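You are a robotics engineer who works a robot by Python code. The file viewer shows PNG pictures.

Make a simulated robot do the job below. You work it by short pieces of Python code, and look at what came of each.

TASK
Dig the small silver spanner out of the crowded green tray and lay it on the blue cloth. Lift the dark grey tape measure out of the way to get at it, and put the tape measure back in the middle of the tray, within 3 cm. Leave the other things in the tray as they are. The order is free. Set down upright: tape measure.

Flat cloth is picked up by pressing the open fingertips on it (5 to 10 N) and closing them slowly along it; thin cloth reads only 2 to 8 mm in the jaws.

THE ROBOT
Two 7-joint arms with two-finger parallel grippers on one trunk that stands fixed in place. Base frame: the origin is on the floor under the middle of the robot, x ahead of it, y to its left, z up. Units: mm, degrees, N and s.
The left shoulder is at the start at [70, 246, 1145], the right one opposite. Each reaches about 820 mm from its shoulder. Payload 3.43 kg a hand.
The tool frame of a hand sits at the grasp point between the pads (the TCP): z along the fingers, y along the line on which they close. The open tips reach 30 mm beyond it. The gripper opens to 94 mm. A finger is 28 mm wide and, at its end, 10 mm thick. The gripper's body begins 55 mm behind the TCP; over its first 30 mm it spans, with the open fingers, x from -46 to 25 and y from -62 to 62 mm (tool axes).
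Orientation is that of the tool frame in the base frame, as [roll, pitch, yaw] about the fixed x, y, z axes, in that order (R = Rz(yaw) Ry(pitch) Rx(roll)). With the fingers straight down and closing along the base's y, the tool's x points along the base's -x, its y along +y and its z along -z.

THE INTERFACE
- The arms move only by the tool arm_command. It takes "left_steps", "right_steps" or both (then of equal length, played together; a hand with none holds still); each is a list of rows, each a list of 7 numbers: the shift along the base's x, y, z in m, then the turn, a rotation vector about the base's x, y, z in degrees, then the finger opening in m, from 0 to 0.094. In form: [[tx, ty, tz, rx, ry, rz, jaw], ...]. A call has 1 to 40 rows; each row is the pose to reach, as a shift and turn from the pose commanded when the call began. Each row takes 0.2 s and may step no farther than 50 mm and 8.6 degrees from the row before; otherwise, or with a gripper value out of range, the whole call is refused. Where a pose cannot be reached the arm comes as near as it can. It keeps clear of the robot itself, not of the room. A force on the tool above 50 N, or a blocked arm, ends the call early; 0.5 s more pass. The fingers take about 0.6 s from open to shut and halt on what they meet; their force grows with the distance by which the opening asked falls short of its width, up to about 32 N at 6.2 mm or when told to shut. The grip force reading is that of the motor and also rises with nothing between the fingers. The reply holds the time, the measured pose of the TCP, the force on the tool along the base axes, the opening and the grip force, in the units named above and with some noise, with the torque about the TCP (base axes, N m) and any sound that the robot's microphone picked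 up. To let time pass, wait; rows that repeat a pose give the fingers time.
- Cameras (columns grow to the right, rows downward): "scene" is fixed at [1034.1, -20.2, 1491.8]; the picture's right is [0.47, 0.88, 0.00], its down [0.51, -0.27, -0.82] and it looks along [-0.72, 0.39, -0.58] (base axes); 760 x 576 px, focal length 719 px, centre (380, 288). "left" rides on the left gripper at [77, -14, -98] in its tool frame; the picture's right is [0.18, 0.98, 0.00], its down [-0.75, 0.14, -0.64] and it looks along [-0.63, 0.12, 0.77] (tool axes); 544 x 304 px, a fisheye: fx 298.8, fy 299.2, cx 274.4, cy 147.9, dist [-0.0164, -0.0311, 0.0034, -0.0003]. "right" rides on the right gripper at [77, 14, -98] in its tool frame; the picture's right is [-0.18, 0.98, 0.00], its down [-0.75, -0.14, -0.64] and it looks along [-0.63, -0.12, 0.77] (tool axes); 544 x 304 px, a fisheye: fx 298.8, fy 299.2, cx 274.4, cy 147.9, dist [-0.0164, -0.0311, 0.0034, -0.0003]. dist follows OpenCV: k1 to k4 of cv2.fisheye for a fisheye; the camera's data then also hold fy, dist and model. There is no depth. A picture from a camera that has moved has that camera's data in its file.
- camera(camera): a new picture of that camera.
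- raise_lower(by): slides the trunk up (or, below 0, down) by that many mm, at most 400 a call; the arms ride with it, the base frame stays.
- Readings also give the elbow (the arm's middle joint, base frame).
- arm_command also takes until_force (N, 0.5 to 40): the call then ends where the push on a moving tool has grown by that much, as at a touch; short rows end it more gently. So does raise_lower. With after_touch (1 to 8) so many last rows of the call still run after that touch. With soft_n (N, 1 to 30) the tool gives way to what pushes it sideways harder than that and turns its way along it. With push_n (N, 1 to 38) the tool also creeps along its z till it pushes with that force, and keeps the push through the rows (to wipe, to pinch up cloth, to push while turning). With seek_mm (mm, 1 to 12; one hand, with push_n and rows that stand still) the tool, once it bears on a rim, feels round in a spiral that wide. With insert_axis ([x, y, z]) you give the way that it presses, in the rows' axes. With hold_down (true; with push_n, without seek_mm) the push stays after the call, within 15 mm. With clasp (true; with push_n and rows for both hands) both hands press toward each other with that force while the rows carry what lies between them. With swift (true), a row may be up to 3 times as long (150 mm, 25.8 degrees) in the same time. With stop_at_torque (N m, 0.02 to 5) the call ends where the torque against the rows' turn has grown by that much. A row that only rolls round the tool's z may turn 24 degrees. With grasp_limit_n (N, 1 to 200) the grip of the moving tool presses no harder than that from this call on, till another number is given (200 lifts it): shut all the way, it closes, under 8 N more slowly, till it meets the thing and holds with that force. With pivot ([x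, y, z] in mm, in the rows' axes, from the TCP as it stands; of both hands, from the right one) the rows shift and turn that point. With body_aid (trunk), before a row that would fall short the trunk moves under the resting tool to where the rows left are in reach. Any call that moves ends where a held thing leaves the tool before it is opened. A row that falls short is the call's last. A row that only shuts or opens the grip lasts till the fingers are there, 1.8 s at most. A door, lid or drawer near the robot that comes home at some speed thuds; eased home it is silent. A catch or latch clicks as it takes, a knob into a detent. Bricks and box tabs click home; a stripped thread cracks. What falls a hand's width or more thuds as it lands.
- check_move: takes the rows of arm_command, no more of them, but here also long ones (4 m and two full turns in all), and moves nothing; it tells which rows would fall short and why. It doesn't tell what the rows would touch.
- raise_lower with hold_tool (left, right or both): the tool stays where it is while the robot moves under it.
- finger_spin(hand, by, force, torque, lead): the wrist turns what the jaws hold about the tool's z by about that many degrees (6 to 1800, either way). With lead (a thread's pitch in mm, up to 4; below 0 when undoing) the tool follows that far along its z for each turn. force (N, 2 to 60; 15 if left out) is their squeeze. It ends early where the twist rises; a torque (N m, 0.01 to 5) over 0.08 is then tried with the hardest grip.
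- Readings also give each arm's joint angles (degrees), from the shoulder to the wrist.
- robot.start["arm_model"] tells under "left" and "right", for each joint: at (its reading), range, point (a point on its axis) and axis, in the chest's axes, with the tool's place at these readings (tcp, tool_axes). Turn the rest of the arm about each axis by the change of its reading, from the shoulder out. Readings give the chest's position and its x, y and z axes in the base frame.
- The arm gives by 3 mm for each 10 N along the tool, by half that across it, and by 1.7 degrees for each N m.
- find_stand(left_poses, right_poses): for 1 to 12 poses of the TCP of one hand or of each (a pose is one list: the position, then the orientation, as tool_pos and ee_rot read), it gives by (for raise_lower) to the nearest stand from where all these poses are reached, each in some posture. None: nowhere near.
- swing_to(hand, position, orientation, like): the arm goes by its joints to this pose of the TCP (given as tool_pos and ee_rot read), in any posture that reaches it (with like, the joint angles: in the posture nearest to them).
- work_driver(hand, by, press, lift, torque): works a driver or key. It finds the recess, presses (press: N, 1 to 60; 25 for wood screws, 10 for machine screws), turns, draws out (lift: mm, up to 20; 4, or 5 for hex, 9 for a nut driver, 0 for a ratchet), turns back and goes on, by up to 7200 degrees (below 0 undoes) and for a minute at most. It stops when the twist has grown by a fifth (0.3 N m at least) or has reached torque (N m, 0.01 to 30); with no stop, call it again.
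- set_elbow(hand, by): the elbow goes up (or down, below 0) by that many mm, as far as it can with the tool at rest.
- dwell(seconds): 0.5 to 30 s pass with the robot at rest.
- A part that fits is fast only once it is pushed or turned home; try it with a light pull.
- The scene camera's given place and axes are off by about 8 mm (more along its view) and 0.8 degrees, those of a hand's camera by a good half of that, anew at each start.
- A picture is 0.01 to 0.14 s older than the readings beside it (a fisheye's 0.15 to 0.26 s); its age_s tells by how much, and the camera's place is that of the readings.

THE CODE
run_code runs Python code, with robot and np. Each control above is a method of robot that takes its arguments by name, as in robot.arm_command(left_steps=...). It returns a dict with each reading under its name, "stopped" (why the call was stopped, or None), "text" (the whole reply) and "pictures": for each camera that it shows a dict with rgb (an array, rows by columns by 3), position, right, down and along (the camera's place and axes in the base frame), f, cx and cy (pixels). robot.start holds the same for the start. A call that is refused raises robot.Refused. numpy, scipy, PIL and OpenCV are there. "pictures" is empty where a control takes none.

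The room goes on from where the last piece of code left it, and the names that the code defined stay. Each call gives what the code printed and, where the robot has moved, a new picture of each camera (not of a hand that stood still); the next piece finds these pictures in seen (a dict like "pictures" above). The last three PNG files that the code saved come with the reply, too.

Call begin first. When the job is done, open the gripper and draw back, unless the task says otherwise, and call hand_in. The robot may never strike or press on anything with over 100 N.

Request:
begin()

```text
The code runs in /workdir/runs/start0.
t: 0.0
left_tool_pos: [350.6, 471.3, 1151.2]
left_ee_rot: [180.0, 0.0, 179.9]
left_force: [0.5, 0.3, -0.3]
left_moment: [0.03, -0.01, 0.02]
left_width: 93.9
left_gripper_force: 0.0
left_joint angles: [166.5, -11.9, -50.3, 109.8, 43.5, -84.8, -30.7]
left_elbow: [156.8, 208.5, 1422.8]
right_tool_pos: [422.1, 32.8, 1182.2]
right_ee_rot: [180.0, 0.0, 179.9]
right_force: [0.0, -0.8, 0.1]
right_moment: [0.05, -0.04, -0.01]
right_width: 93.9
right_gripper_force: 0.0
right_joint angles: [147.2, 5.6, 61.2, 84.2, 117.6, 101.1, -151.7]
right_elbow: [237.1, -249.2, 1380.8]
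trunk travel left (down, up): [-725.0, 115.0]
chest position: [0.2, -0.3, 1144.9]
chest axes: [[1.0, -0.0002, -0.0001], [0.0002, 1.0, -0.0001], [0.0001, 0.0001, 1.0]]
at 0 s; pictures: scene, right, left
```

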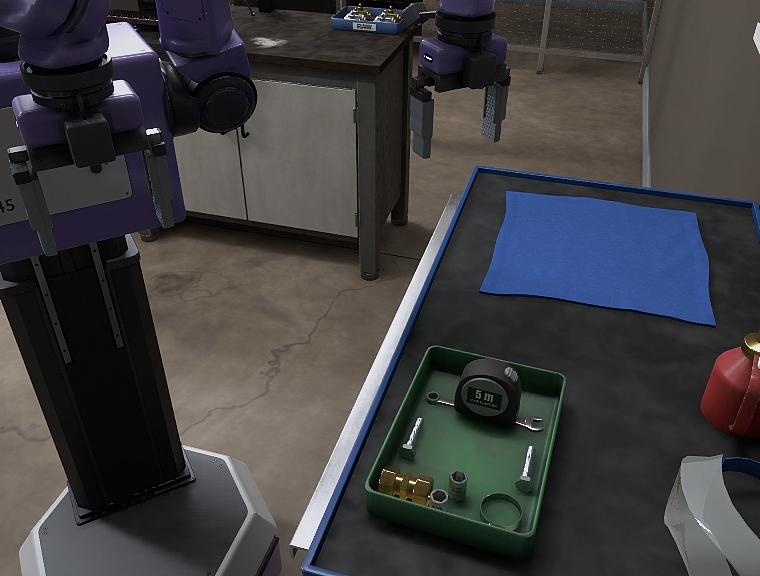

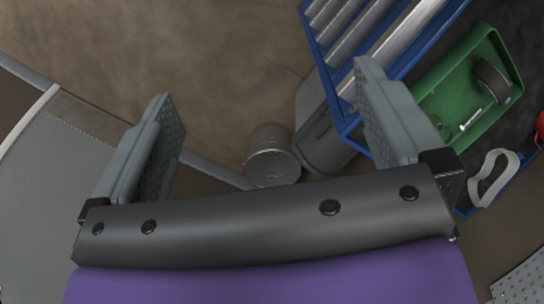

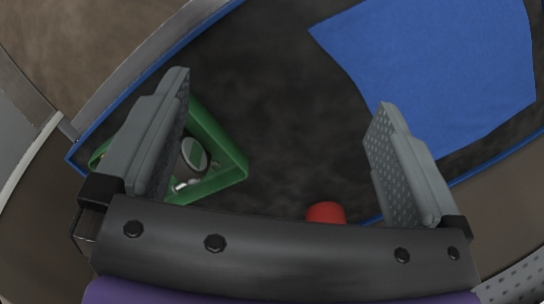

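```python
import numpy as np, cv2
from PIL import Image
from scipy.spatial.transform import Rotation as Rot
s=robot.start
print(s.keys())
for k,p in s['pictures'].items():
    print(k,{a:(b if a!='rgb' else b.shape) for a,b in p.items()})
print(s['arm_model'])
def crop(p,x0,y0,x1,y1,sc,name):
    im=Image.fromarray(p['rgb'][y0:y1,x0:x1]).resize(((x1-x0)*sc,(y1-y0)*sc),Image.LANCZOS); im.save(name)
crop(s['pictures']['scene'],350,320,590,570,4,'a.png')
```

```text
dict_keys(['stopped', 'text', 't', 'left_tool_pos', 'left_ee_rot', 'left_force', 'left_moment', 'left_width', 'left_gripper_force', 'left_joint angles', 'left_elbow', 'right_tool_pos', 'right_ee_rot', 'right_force', 'right_moment', 'right_width', 'right_gripper_force', 'right_joint angles', 'right_elbow', 'trunk travel left (down, up)', 'chest position', 'chest axes', 'pictures', 'arm_model'])
scene {'position': array([1034.1,  -20.2, 1491.8]), 'right': array([0.472 , 0.8816, 0.    ]), 'down': array([ 0.5096, -0.2728, -0.816 ]), 'along': array([-0.7194,  0.3851, -0.578 ]), 'f': 719.2, 'cx': 380.0, 'cy': 288.0, 'age_s': 0.042, 'rgb': (576, 760, 3)}
right {'position': array([ 344.5,   47.9, 1279.3]), 'right': array([0.1871, 0.9823, 0.0019]), 'down': array([ 0.7513, -0.1443,  0.644 ]), 'along': array([ 0.633 , -0.1191, -0.765 ]), 'f': 298.8, 'cx': 274.4, 'cy': 147.9, 'fy': 299.2, 'dist': array([-0.0164, -0.0311,  0.0034, -0.0003]), 'model': 'fisheye', 'age_s': 0.212, 'rgb': (304, 544, 3)}
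left {'position': array([ 273.7,  456.6, 1246.8]), 'right': array([-1.842e-01,  9.828e-01, -1.000e-04]), 'down': array([0.7529, 0.1412, 0.6428]), 'along': array([ 0.6319,  0.1184, -0.766 ]), 'f': 298.8, 'cx': 274.4, 'cy': 147.9, 'fy': 299.2, 'dist': array([-0.0164, -0.0311,  0.0034, -0.0003]), 'model': 'fisheye', 'age_s': 0.244, 'rgb': (304, 544, 3)}
{'left': {'at': [166.46, -11.9, -50.32, 109.85, 43.51, -84.76, -30.69], 'range': [[-66.0, 170.0], [-23.0, 147.0], [-147.0, 147.0], [2.0, 144.0], [-164.0, 164.0], [-164.0, 164.0], [-172.0, 172.0]], 'point': [[69.9, 176.9, 0.1], [69.9, 246.1, 0.1], [89.8, 228.2, 82.7], [155.7, 208.7, 275.7], [226.6, 293.9, 268.2], [349.7, 470.9, 195.8], [349.7, 470.9, 140.8]], 'axis': [[0.0, -1.0, -0.0001], [-0.9722, 0.0, 0.2341], [-0.229, 0.2064, -0.9513], [-0.7174, 0.6247, 0.3083], [-0.541, -0.7784, 0.3183], [0.4416, -0.745, 0.5], [-0.0002, -0.0003, 1.0]], 'slides': [False, False, False, False, False, False, False], 'tcp': [349.7, 471.0, 5.8], 'tool_axes': [[-1.0, 0.0005, -0.0002], [0.0005, 1.0, 0.0003], [0.0002, 0.0003, -1.0]]}, 'right': {'at': [147.25, 5.59, 61.17, 84.18, 117.59, 101.13, -151.71], 'range': [[-66.0, 170.0], [-23.0, 147.0], [-147.0, 147.0], [2.0, 144.0], [-164.0, 164.0], [-164.0, 164.0], [-172.0, 172.0]], 'point': [[69.9, -177.2, 0.1], [69.9, -246.4, 0.0], [116.6, -254.9, 72.8], [239.1, -248.8, 236.8], [307.6, -162.5, 251.0], [422.2, 32.5, 227.6], [422.3, 32.6, 172.6]], 'axis': [[0.0, -1.0, -0.0001], [0.8411, 0.0001, -0.5409], [0.5384, -0.0976, 0.837], [-0.7114, 0.4798, 0.5135], [0.5039, 0.8576, -0.1031], [-0.4092, 0.7637, -0.4993], [0.0015, 0.0019, -1.0]], 'slides': [False, False, False, False, False, False, False], 'tcp': [422.5, 32.9, 37.6], 'tool_axes': [[-1.0, 0.0006, -0.0015], [0.0006, 1.0, 0.0019], [0.0015, 0.0019, -1.0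]]}}
at 0 s; pictures: a.png
```

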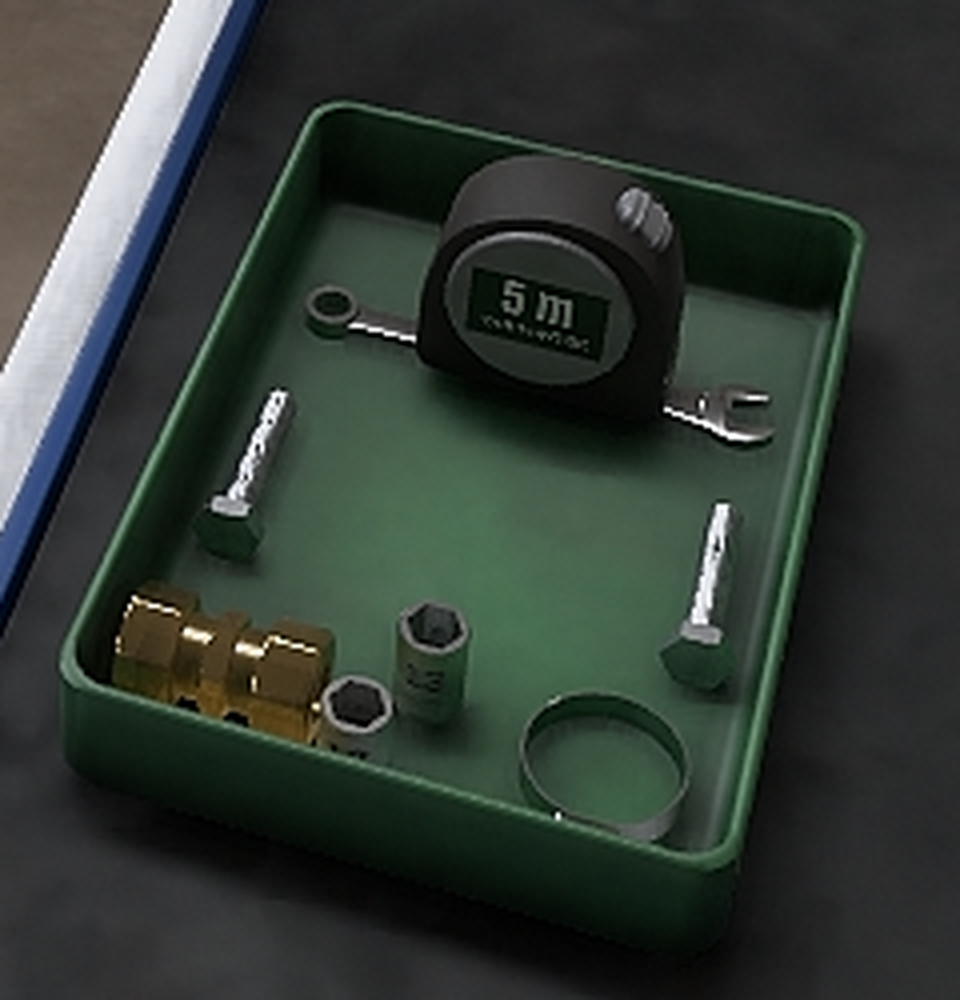

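```python
def ray(p,u,v):
    if p.get('model')=='fisheye':
        K=np.array([[p['f'],0,p['cx']],[0,p['fy'],p['cy']],[0,0,1.]])
        x,y=cv2.fisheye.undistortPoints(np.array([[[u,v]]],float),K,np.array(p['dist'],float))[0,0]
    else:
        x,y=(u-p['cx'])/p['f'],(v-p['cy'])/p['f']
    d=np.array(p['right'])*x+np.array(p['down'])*y+np.array(p['along'])
    return np.array(p['position'],float),d/np.linalg.norm(d)
def onz(p,u,v,z):
    o,d=ray(p,u,v); return o+d*(z-o[2])/d[2]
def proj(p,P):
    q=np.atleast_2d(np.array(P,float))-p['position']
    c=np.stack([q@p['right'],q@p['down'],q@p['along']],1)
    if p.get('model')=='fisheye':
        r=np.hypot(c[:,0],c[:,1]); th=np.arctan2(r,c[:,2]); k=p['dist']
        td=th*(1+k[0]*th**2+k[1]*th**4+k[2]*th**6+k[3]*th**8)
        sc=td/np.maximum(r,1e-9)
        return np.stack([p['cx']+p['f']*c[:,0]*sc,p['cy']+p['fy']*c[:,1]*sc],1)
    return np.stack([p['cx']+p['f']*c[:,0]/c[:,2],p['cy']+p['f']*c[:,1]/c[:,2]],1)
def tri(obs):
    A=np.zeros((3,3));b=np.zeros(3);rs=[]
    for p,u,v in obs:
        o,d=ray(p,u,v);M=np.eye(3)-np.outer(d,d);A+=M;b+=M@o;rs.append((o,M))
    X=np.linalg.solve(A,b)
    return X.round(1),[round(float(np.linalg.norm(M@(X-o))),1) for o,M in rs]
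P0=s['pictures']
S,L,R=P0['scene'],P0['left'],P0['right']
print('cloth c',tri([(S,481,291),(L,308,29)]))
print('cloth c2',tri([(S,715,325),(L,402,160)]))
print('tray far right',tri([(S,565,375),(L,249,176),(R,523,90)]))
print('tray far left',tri([(S,431,347),(R,484,22)]))
print('table corner',tri([(S,303,569),(L,66,159),(R,343,137)]))
crop(L,0,0,544,304,2,'a.png');crop(R,300,0,544,304,3,'b.png')
```

```text
cloth c (array([368. , 508.9, 895.9]), [8.0, 8.0])
cloth c2 (array([566.6, 748.1, 877.8]), [3.7, 3.7])
tray far right (array([591.5, 467.7, 925.3]), [7.1, 12.4, 8.8])
tray far left (array([467.1, 347.5, 917.9]), [9.0, 9.0])
table corner (array([661.2, 106.7, 896.5]), [7.3, 9.3, 2.6])
at 0 s; pictures: a.png, b.png
```

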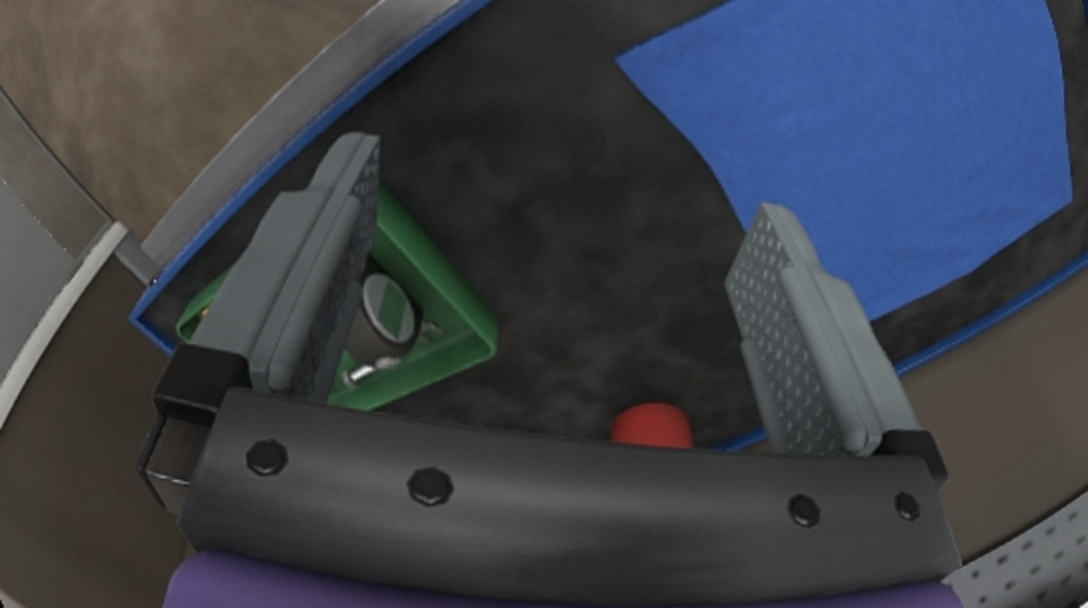

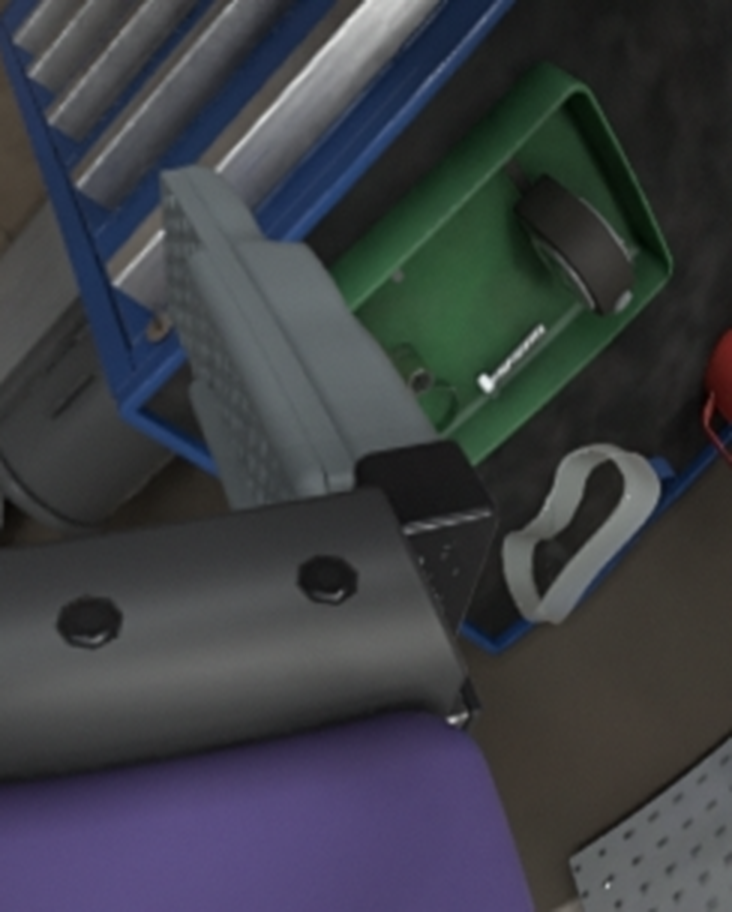

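```python
for n,(u,v,z) in dict(t1=(431,346,920),t2=(566,374,920),t3=(533,537,920),t4=(365,487,920),ring=(432,396,892),jaw=(535,423,890),tapetop=(491,367,958),
   c1=(481,291,885),c2=(507,192,885),c3=(696,212,885),c4=(715,325,885),can=(735,415,885)).items():
    print(n,onz(S,u,v,z).round())
for yaw in (0,45,-45,135,-135,180,90,-90):
    print(yaw, robot.find_stand(left_poses=[[550,380,950,180,0,yaw],[550,380,1050,180,0,yaw],[550,380,900,180,0,yaw]])['text'])
```

```text
t1 [461. 358. 920.]
t2 [580. 471. 920.]
t3 [740. 298. 920.]
t4 [616. 187. 920.]
ring [513. 329. 892.]
jaw [604. 411. 890.]
tapetop [562. 373. 958.]
c1 [355. 510. 885.]
c2 [123. 726. 885.]
c3 [336. 969. 885.]
c4 [571. 745. 885.]
can [701. 629. 885.]
0 by: 0.0
45 by: 0.0
-45 by: 0.0
135 by: 0.0
-135 by: 0.0
180 by: 0.0
90 by: 0.0
-90 by: 0.0
at 0 s; pictures: scene
```

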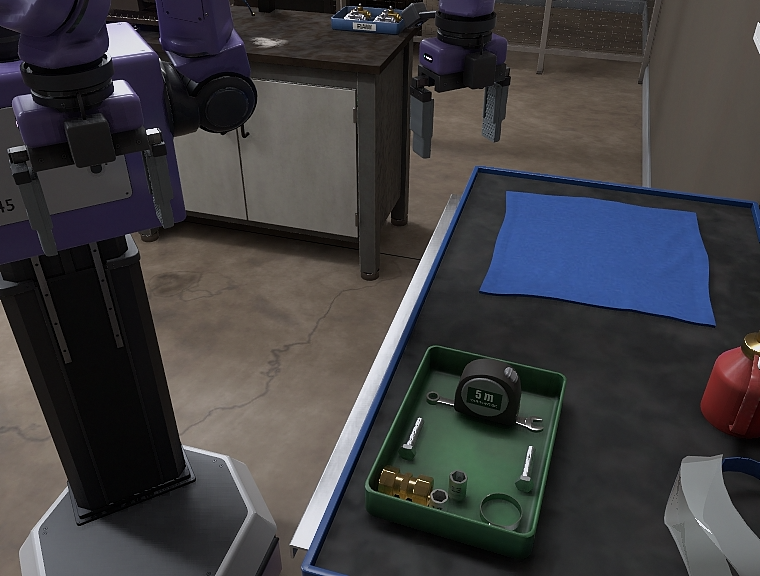

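```python
last=dict(s)
def RR(rpy): return Rot.from_euler('xyz',rpy,degrees=True)
def show(r):
    print('t',r['t'],'pos',r['left_tool_pos'],'rot',r['left_ee_rot'],'F',r['left_force'],'M',r['left_moment'],'w',r['left_width'],'gf',r['left_gripper_force'],'stopped',r['stopped'])
def mkrows(pos,rpy,jaw,step=25,astep=6,hold=0,ease=True):
    p0=np.array(last['left_tool_pos'],float);R0=RR(last['left_ee_rot'])
    d=np.array(pos,float)-p0
    rv=np.zeros(3) if rpy is None else (RR(rpy)*R0.inv()).as_rotvec(degrees=True)
    k=1.5 if ease else 1
    n=int(min(40-hold,max(1,np.ceil(k*np.linalg.norm(d)/step),np.ceil(k*np.linalg.norm(rv)/astep))))
    rows=[]
    for i in range(1,n+1):
        t=i/n
        if ease: t=t*t*(3-2*t)
        rows.append([*(d*t/1000),*(rv*t),jaw/1000])
    rows+= [rows[-1]]*hold
    return [[float(x) for x in r] for r in rows]
def go(pos,rpy,jaw,step=25,astep=6,hold=1,ease=True,**kw):
    global last
    r=robot.arm_command(left_steps=mkrows(pos,rpy,jaw,step,astep,hold,ease),**kw)
    last=r;show(r);return r
def cam(n='left'):
    return robot.camera(camera=n)['pictures'][n]
Y=-137
print(robot.check_move(left_steps=mkrows([530,280,1050],[180,0,Y],94))['text'])
```

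```text
every row is in reach
at 0 s; pictures: scene
```

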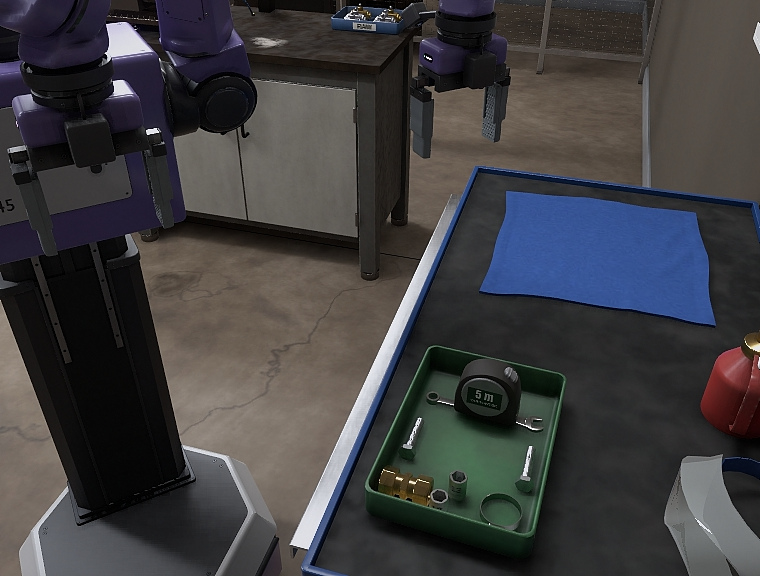

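```python
r=go([520,290,1050],[180,0,Y],94)
print(r['left_joint angles'],r['left_elbow'],r['chest position'])
robot.dwell(seconds=0.5)
V1=cam();crop(V1,0,0,544,304,3,'a.png')
```

```text
t 4.0 pos [519.3, 289.1, 1047.5] rot [-179.9, 0.0, -136.7] F [1.1, -0.5, 0.2] M [-0.03, -0.02, -0.01] w 93.9 gf 0.0 stopped None
[151.5, -12.4, -16.8, 96.6, 41.0, -70.5, 42.0] [232.5, 192.0, 1384.1] [0.2, -0.4, 1144.5]
at 4 s; pictures: scene, left, a.png
```

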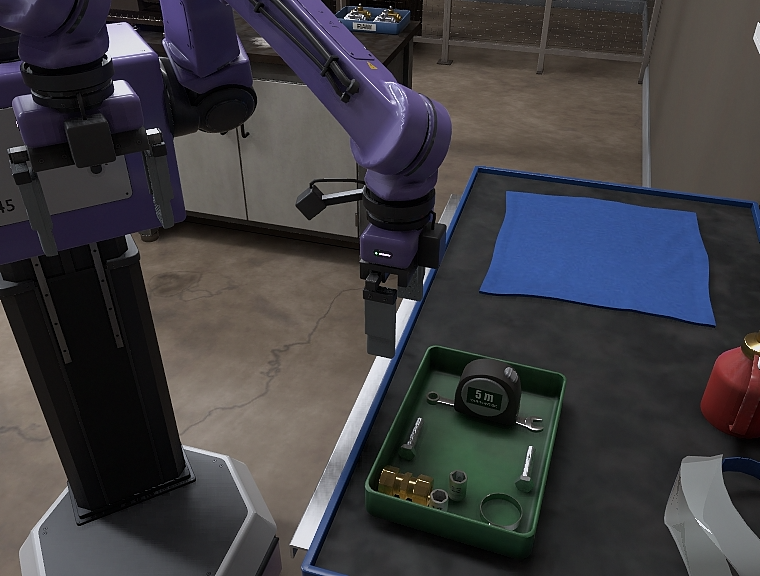

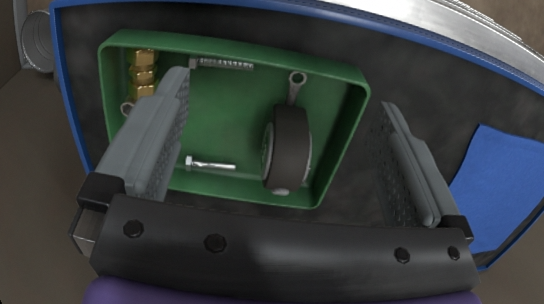

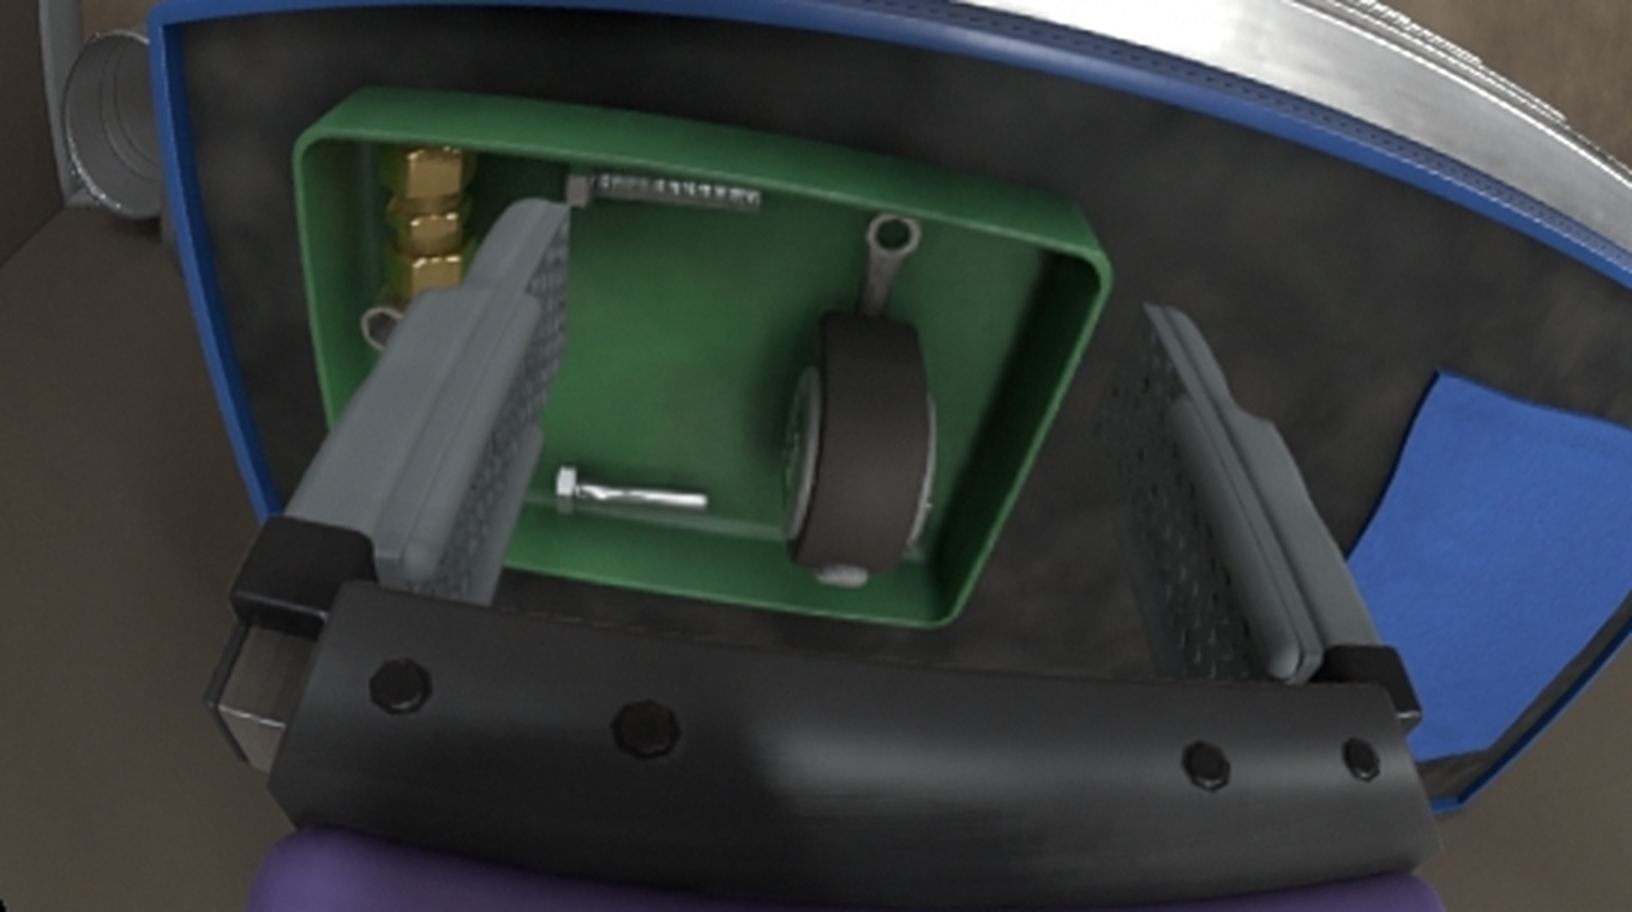

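```python
ea=np.array([np.cos(np.radians(43)),np.sin(np.radians(43)),0]);eb=np.array([-ea[1],ea[0],0])
def look(pos,rpy=None,jaw=94,name='a.png'):
    go(pos,rpy or [180,0,Y],jaw); robot.dwell(seconds=0.6); V=cam(); crop(V,0,0,544,304,3,name); return V
V2=look(np.array([520,290,1050])-eb*75+ea*15,name='a.png')
V3=look(np.array([520,290,1050])+eb*95+ea*20,name='b.png')
V4=look(np.array([520,290,1020])+eb*30+ea*45,name='c.png')
```

```text
t 6.0 pos [580.8, 244.9, 1050.2] rot [179.9, -0.1, -137.4] F [-0.6, 0.2, 0.0] M [-0.02, -0.01, -0.01] w 93.9 gf 0.0 stopped None
t 9.2 pos [472.5, 375.1, 1053.8] rot [-180.0, 0.1, -137.0] F [0.3, -0.2, -0.7] M [0.0, -0.05, 0.0] w 93.9 gf 0.0 stopped None
t 11.3 pos [531.1, 341.5, 1019.0] rot [-180.0, 0.0, -137.0] F [0.0, -0.2, -0.2] M [0.0, 0.02, 0.03] w 93.9 gf 0.0 stopped None
at 12 s; pictures: scene, left, a.png, b.png, c.png
```

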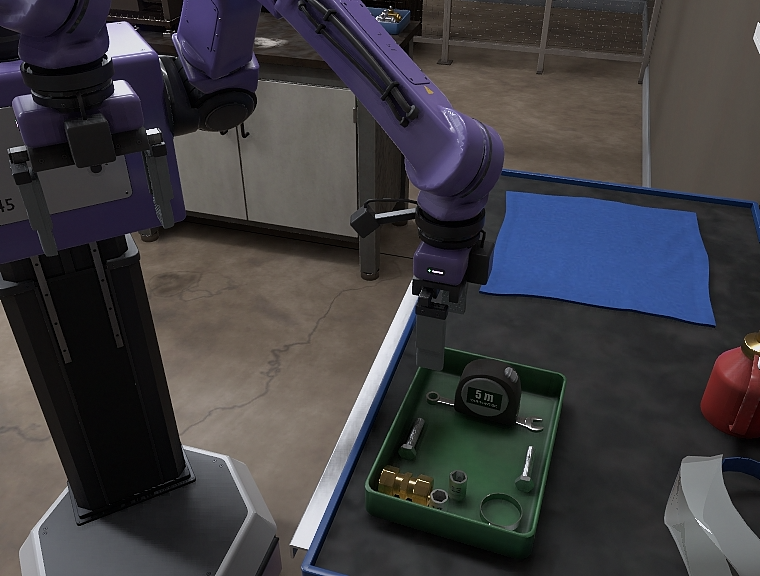

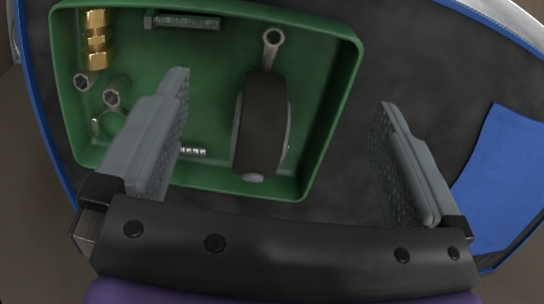

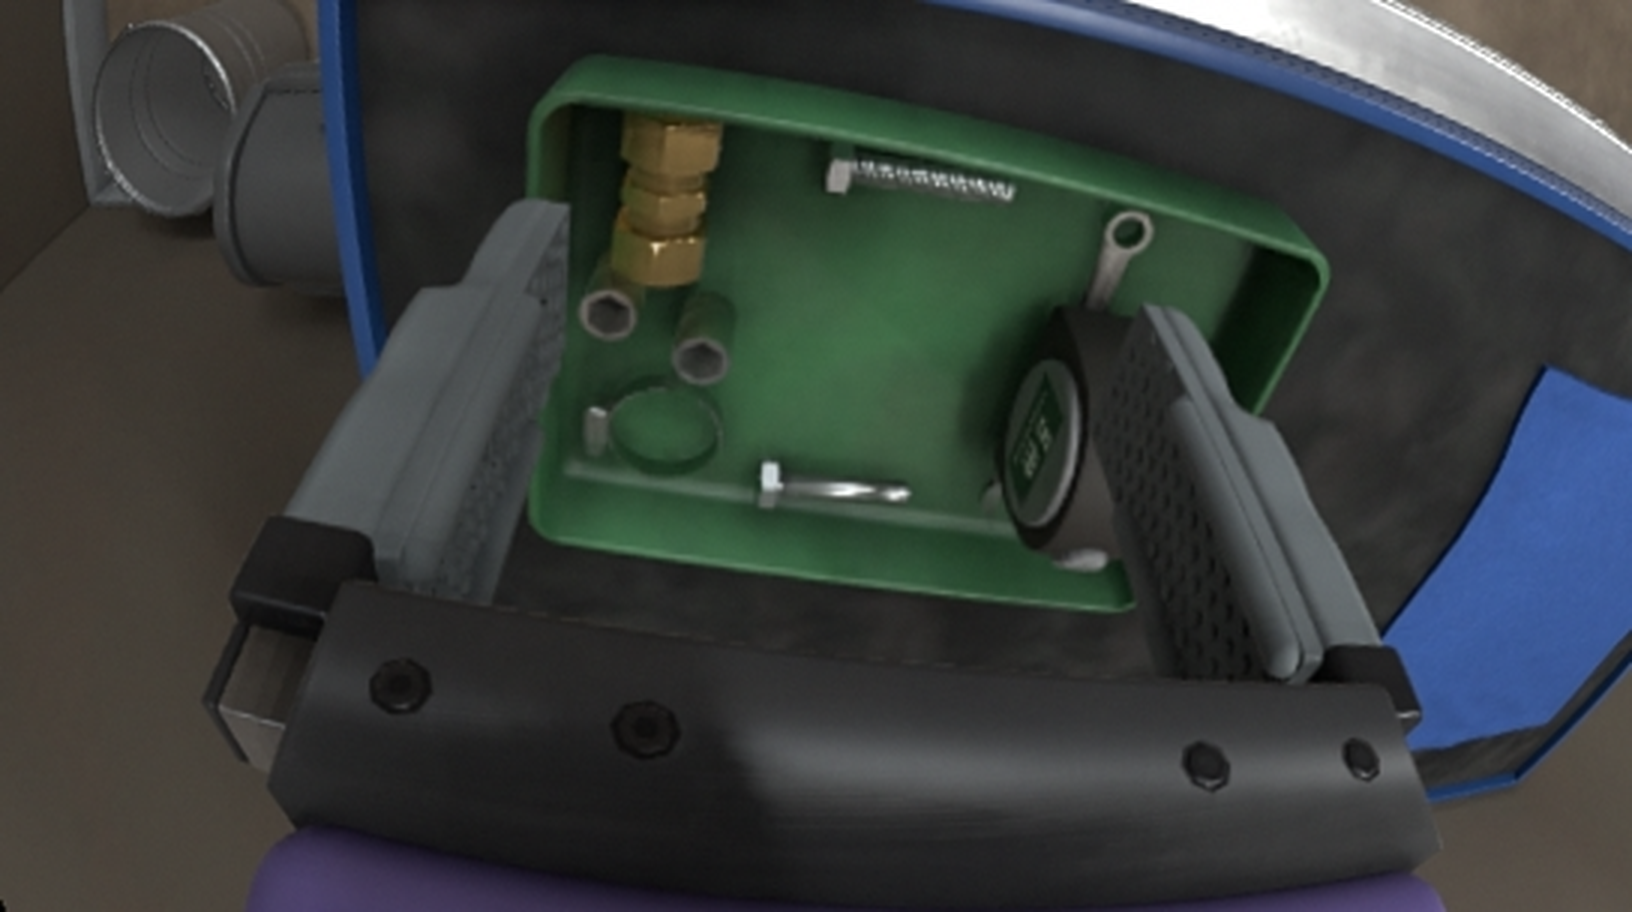

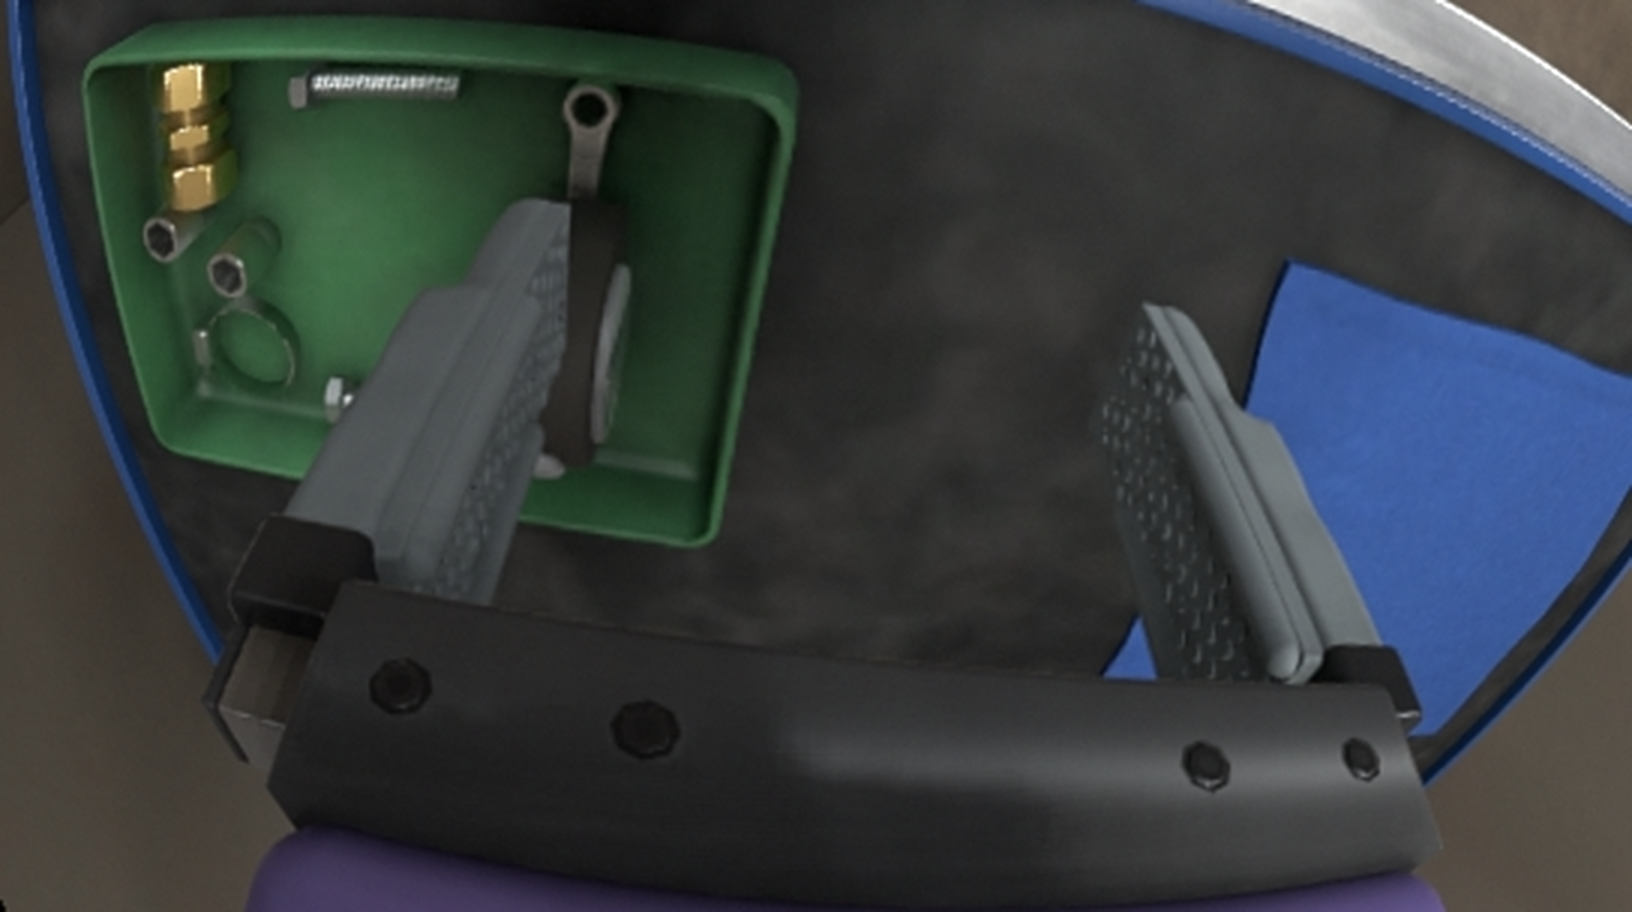

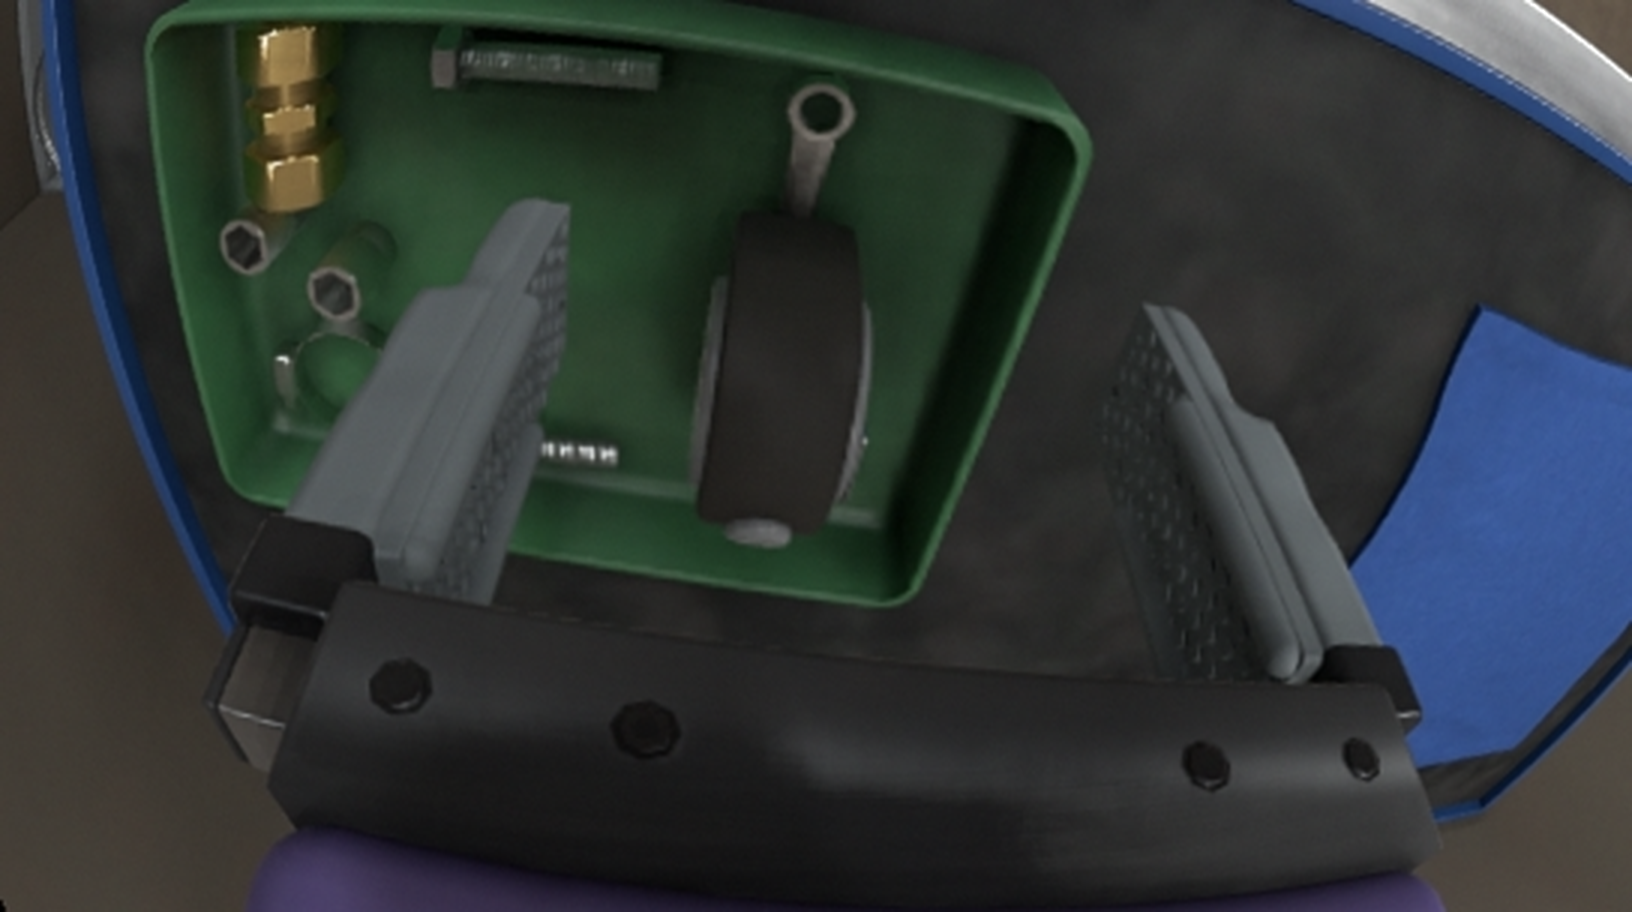

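```python
def T3(obs): return tri([(p,(u+.5)/3-.5,(v+.5)/3-.5) for p,u,v in obs])
def ab(P): P=np.array(P);return np.array([P@ea,P@eb,P[2]]).round(1)
def W(a,b,z): return a*ea+b*eb+np.array([0,0,z])
pts=dict(
ring=[(V1,894,235),(V2,1129,231),(V3,590,106),(V4,822,111)],
sock1=[(V2,608,314),(V3,164,240),(V4,246,246),(V1,384,328)],
sock2=[(V2,701,359),(V3,228,274),(V4,334,292)],
cloth=[(V1,1439,372),(V2,1547,367),(V3,1289,261),(V4,1481,305)],
button=[(V1,842,576),(V2,1080,560),(V4,758,533)],
cNL=[(V1,1101,258),(V2,1322,262),(V3,785,108),(V4,1078,135)],
cFL=[(V1,950,622),(V3,710,541),(V4,905,599)],
cNR=[(V1,305,142),(V2,545,108),(V3,92,70),(V4,158,30)],
cFR=[(V2,540,533),(V3,168,446),(V4,238,492)],
bolt=[(V1,567,487),(V2,770,483),(V3,335,397)],
)
X={}
for k,o in pts.items():
    x,e=T3(o);X[k]=x;print(k,x,ab(x),e,proj(S,x).round(1))
```

```text
ring [528.2 336.2 902.8] [ 615.6 -114.4  902.8] [0.3, 1.1, 1.2, 0.8] [[444.4 395.3]]
sock1 [671.1 255.8 919.7] [ 665.3 -270.6  919.7] [1.3, 0.3, 0.5, 1.0] [[454.2 500.8]]
sock2 [658.2 285.7 921.8] [ 676.2 -239.9  921.8] [0.9, 0.8, 0.5] [[472.5 478.5]]
cloth [372.9 508.4 899.9] [619.4 117.5 899.9] [0.7, 1.1, 0.5, 0.8] [[488.4 289.3]]
button [592.8 398.3 959.7] [ 705.2 -113.   959.7] [0.6, 0.9, 0.5] [[527. 375.]]
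cNL [478.2 365.8 927.3] [599.2 -58.6 927.3] [1.2, 0.6, 0.6, 1.1] [[444.1 347.2]]
cFL [594.1 472.3 929.6] [756.6 -59.8 929.6] [0.2, 0.1, 0.2] [[576.  374.7]]
cNR [634.2 195.5 927.8] [ 597.2 -289.5  927.8] [0.3, 2.0, 1.1, 0.7] [[381.5 492. ]]
cFR [755.1 304.1 926.7] [ 759.6 -292.6  926.7] [0.8, 0.8, 0.1] [[550.  542.1]]
bolt [681.6 347.5 907.7] [ 735.5 -210.7  907.7] [1.0, 1.6, 0.6] [[534.9 481. ]]
at 12 s; pictures: none, as the robot has not moved
```

```python
def yawv(y): return np.array([np.cos(np.radians(y)),np.sin(np.radians(y)),0])
C=W(678,-150,1050)
for y in (-190,-80):
    print(robot.check_move(left_steps=mkrows(C+yawv(y)*60,[180,0,y],94))['text'])
V5=look(C+yawv(-195)*50,[180,0,-195],name='a.png');print(last['left_joint angles'])
print(robot.check_move(left_steps=mkrows(C+yawv(-80)*40,[180,0,-80],94))['text'])
```

```text
every row is in reach
every row is in reach
t 15.3 pos [549.8, 365.2, 1049.3] rot [-179.9, -0.1, 165.0] F [-0.1, 0.0, -0.2] M [-0.02, -0.01, 0.02] w 93.9 gf 0.1 stopped None
[147.3, 9.1, -10.3, 84.1, 18.2, -73.4, -7.1]
every row is in reach
at 16 s; pictures: scene, left, a.png
```

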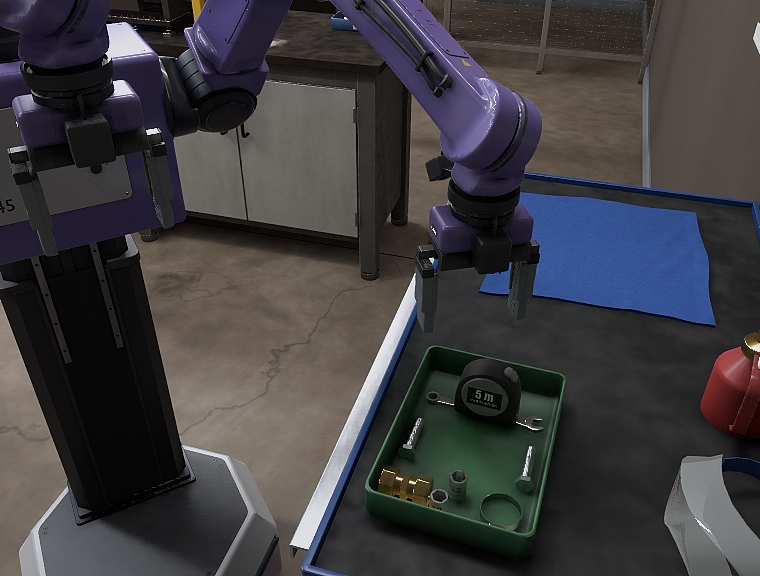

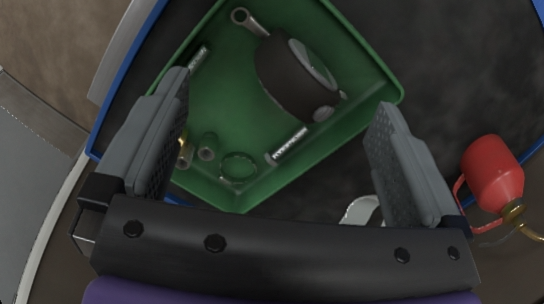

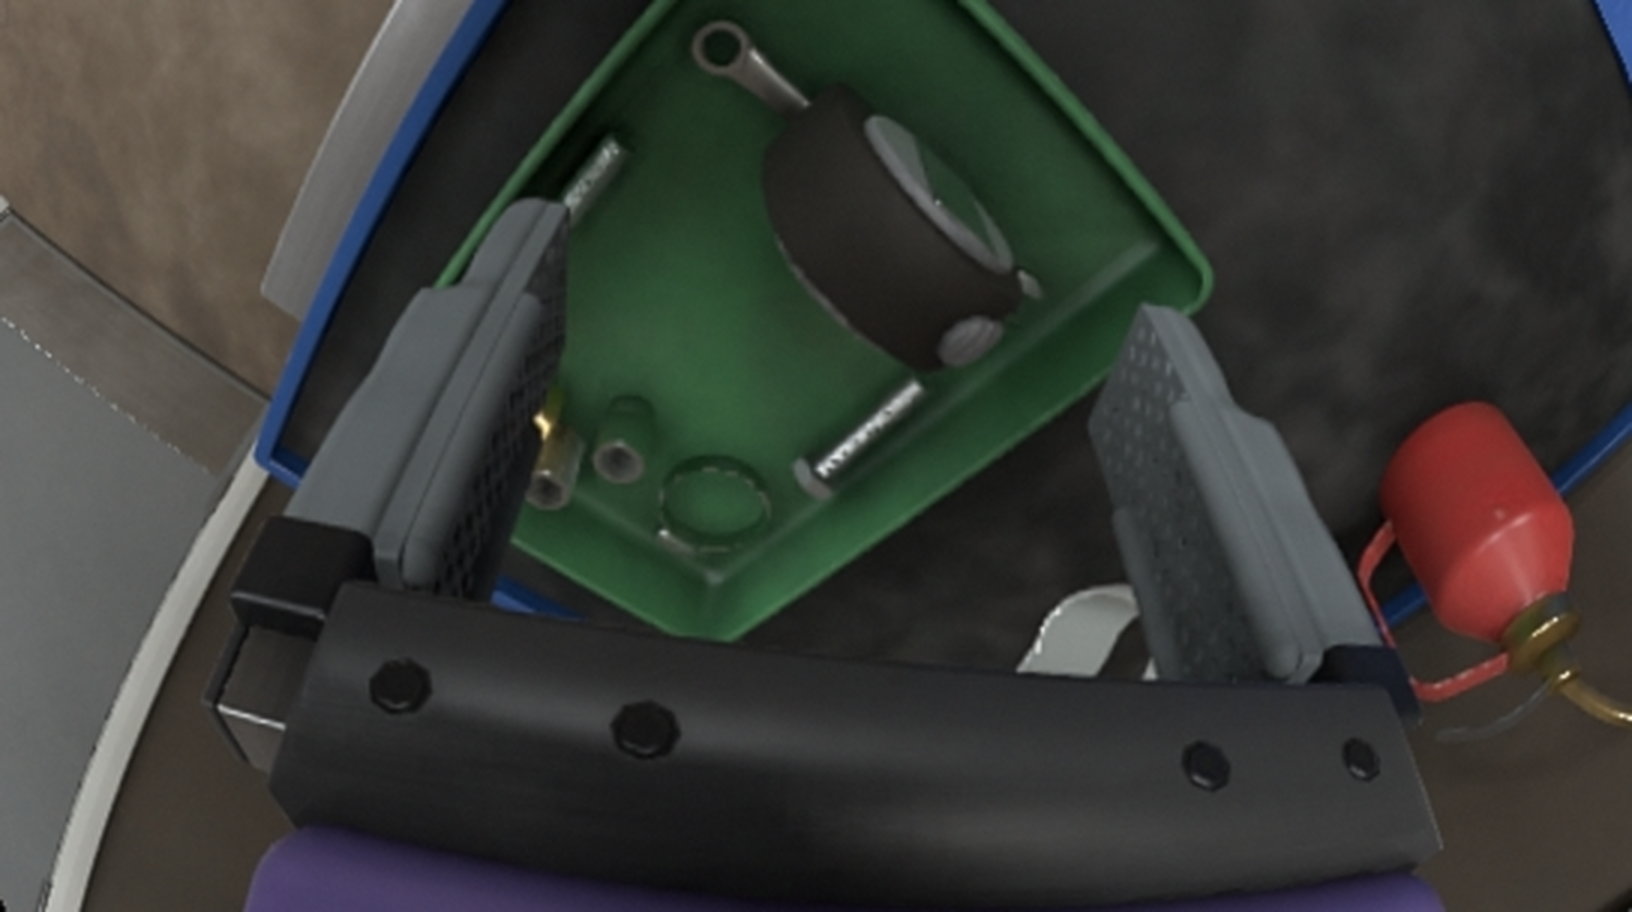

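```python
V6=look(C+yawv(-75)*50,[180,0,-75],name='a.png');print(last['left_joint angles'])
for V in (V5,V6):
    print({k:((proj(V,x)[0]+.5)*3-.5).round().tolist() for k,x in X.items()})
```

```text
t 22.2 pos [610.8, 305.2, 1049.9] rot [179.8, 0.1, -74.5] F [0.0, -0.6, -0.1] M [-0.03, -0.02, 0.01] w 93.9 gf 0.1 stopped None
[132.9, -9.0, -23.5, 67.0, 48.8, -85.1, 111.5]
{'ring': [703.0, 37.0], 'sock1': [536.0, 486.0], 'sock2': [606.0, 458.0], 'cloth': [1274.0, -413.0], 'button': [963.0, 330.0], 'cNL': [793.0, -147.0], 'cFL': [1199.0, 268.0], 'cNR': [348.0, 431.0], 'cFR': [706.0, 646.0], 'bolt': [797.0, 472.0]}
{'ring': [1016.0, 294.0], 'sock1': [691.0, -141.0], 'sock2': [689.0, -18.0], 'cloth': [1074.0, 686.0], 'button': [739.0, 479.0], 'cNL': [1101.0, 459.0], 'cFL': [664.0, 558.0], 'cNR': [947.0, -283.0], 'cFR': [331.0, -57.0], 'bolt': [541.0, 137.0]}
at 23 s; pictures: scene, left, a.png
```

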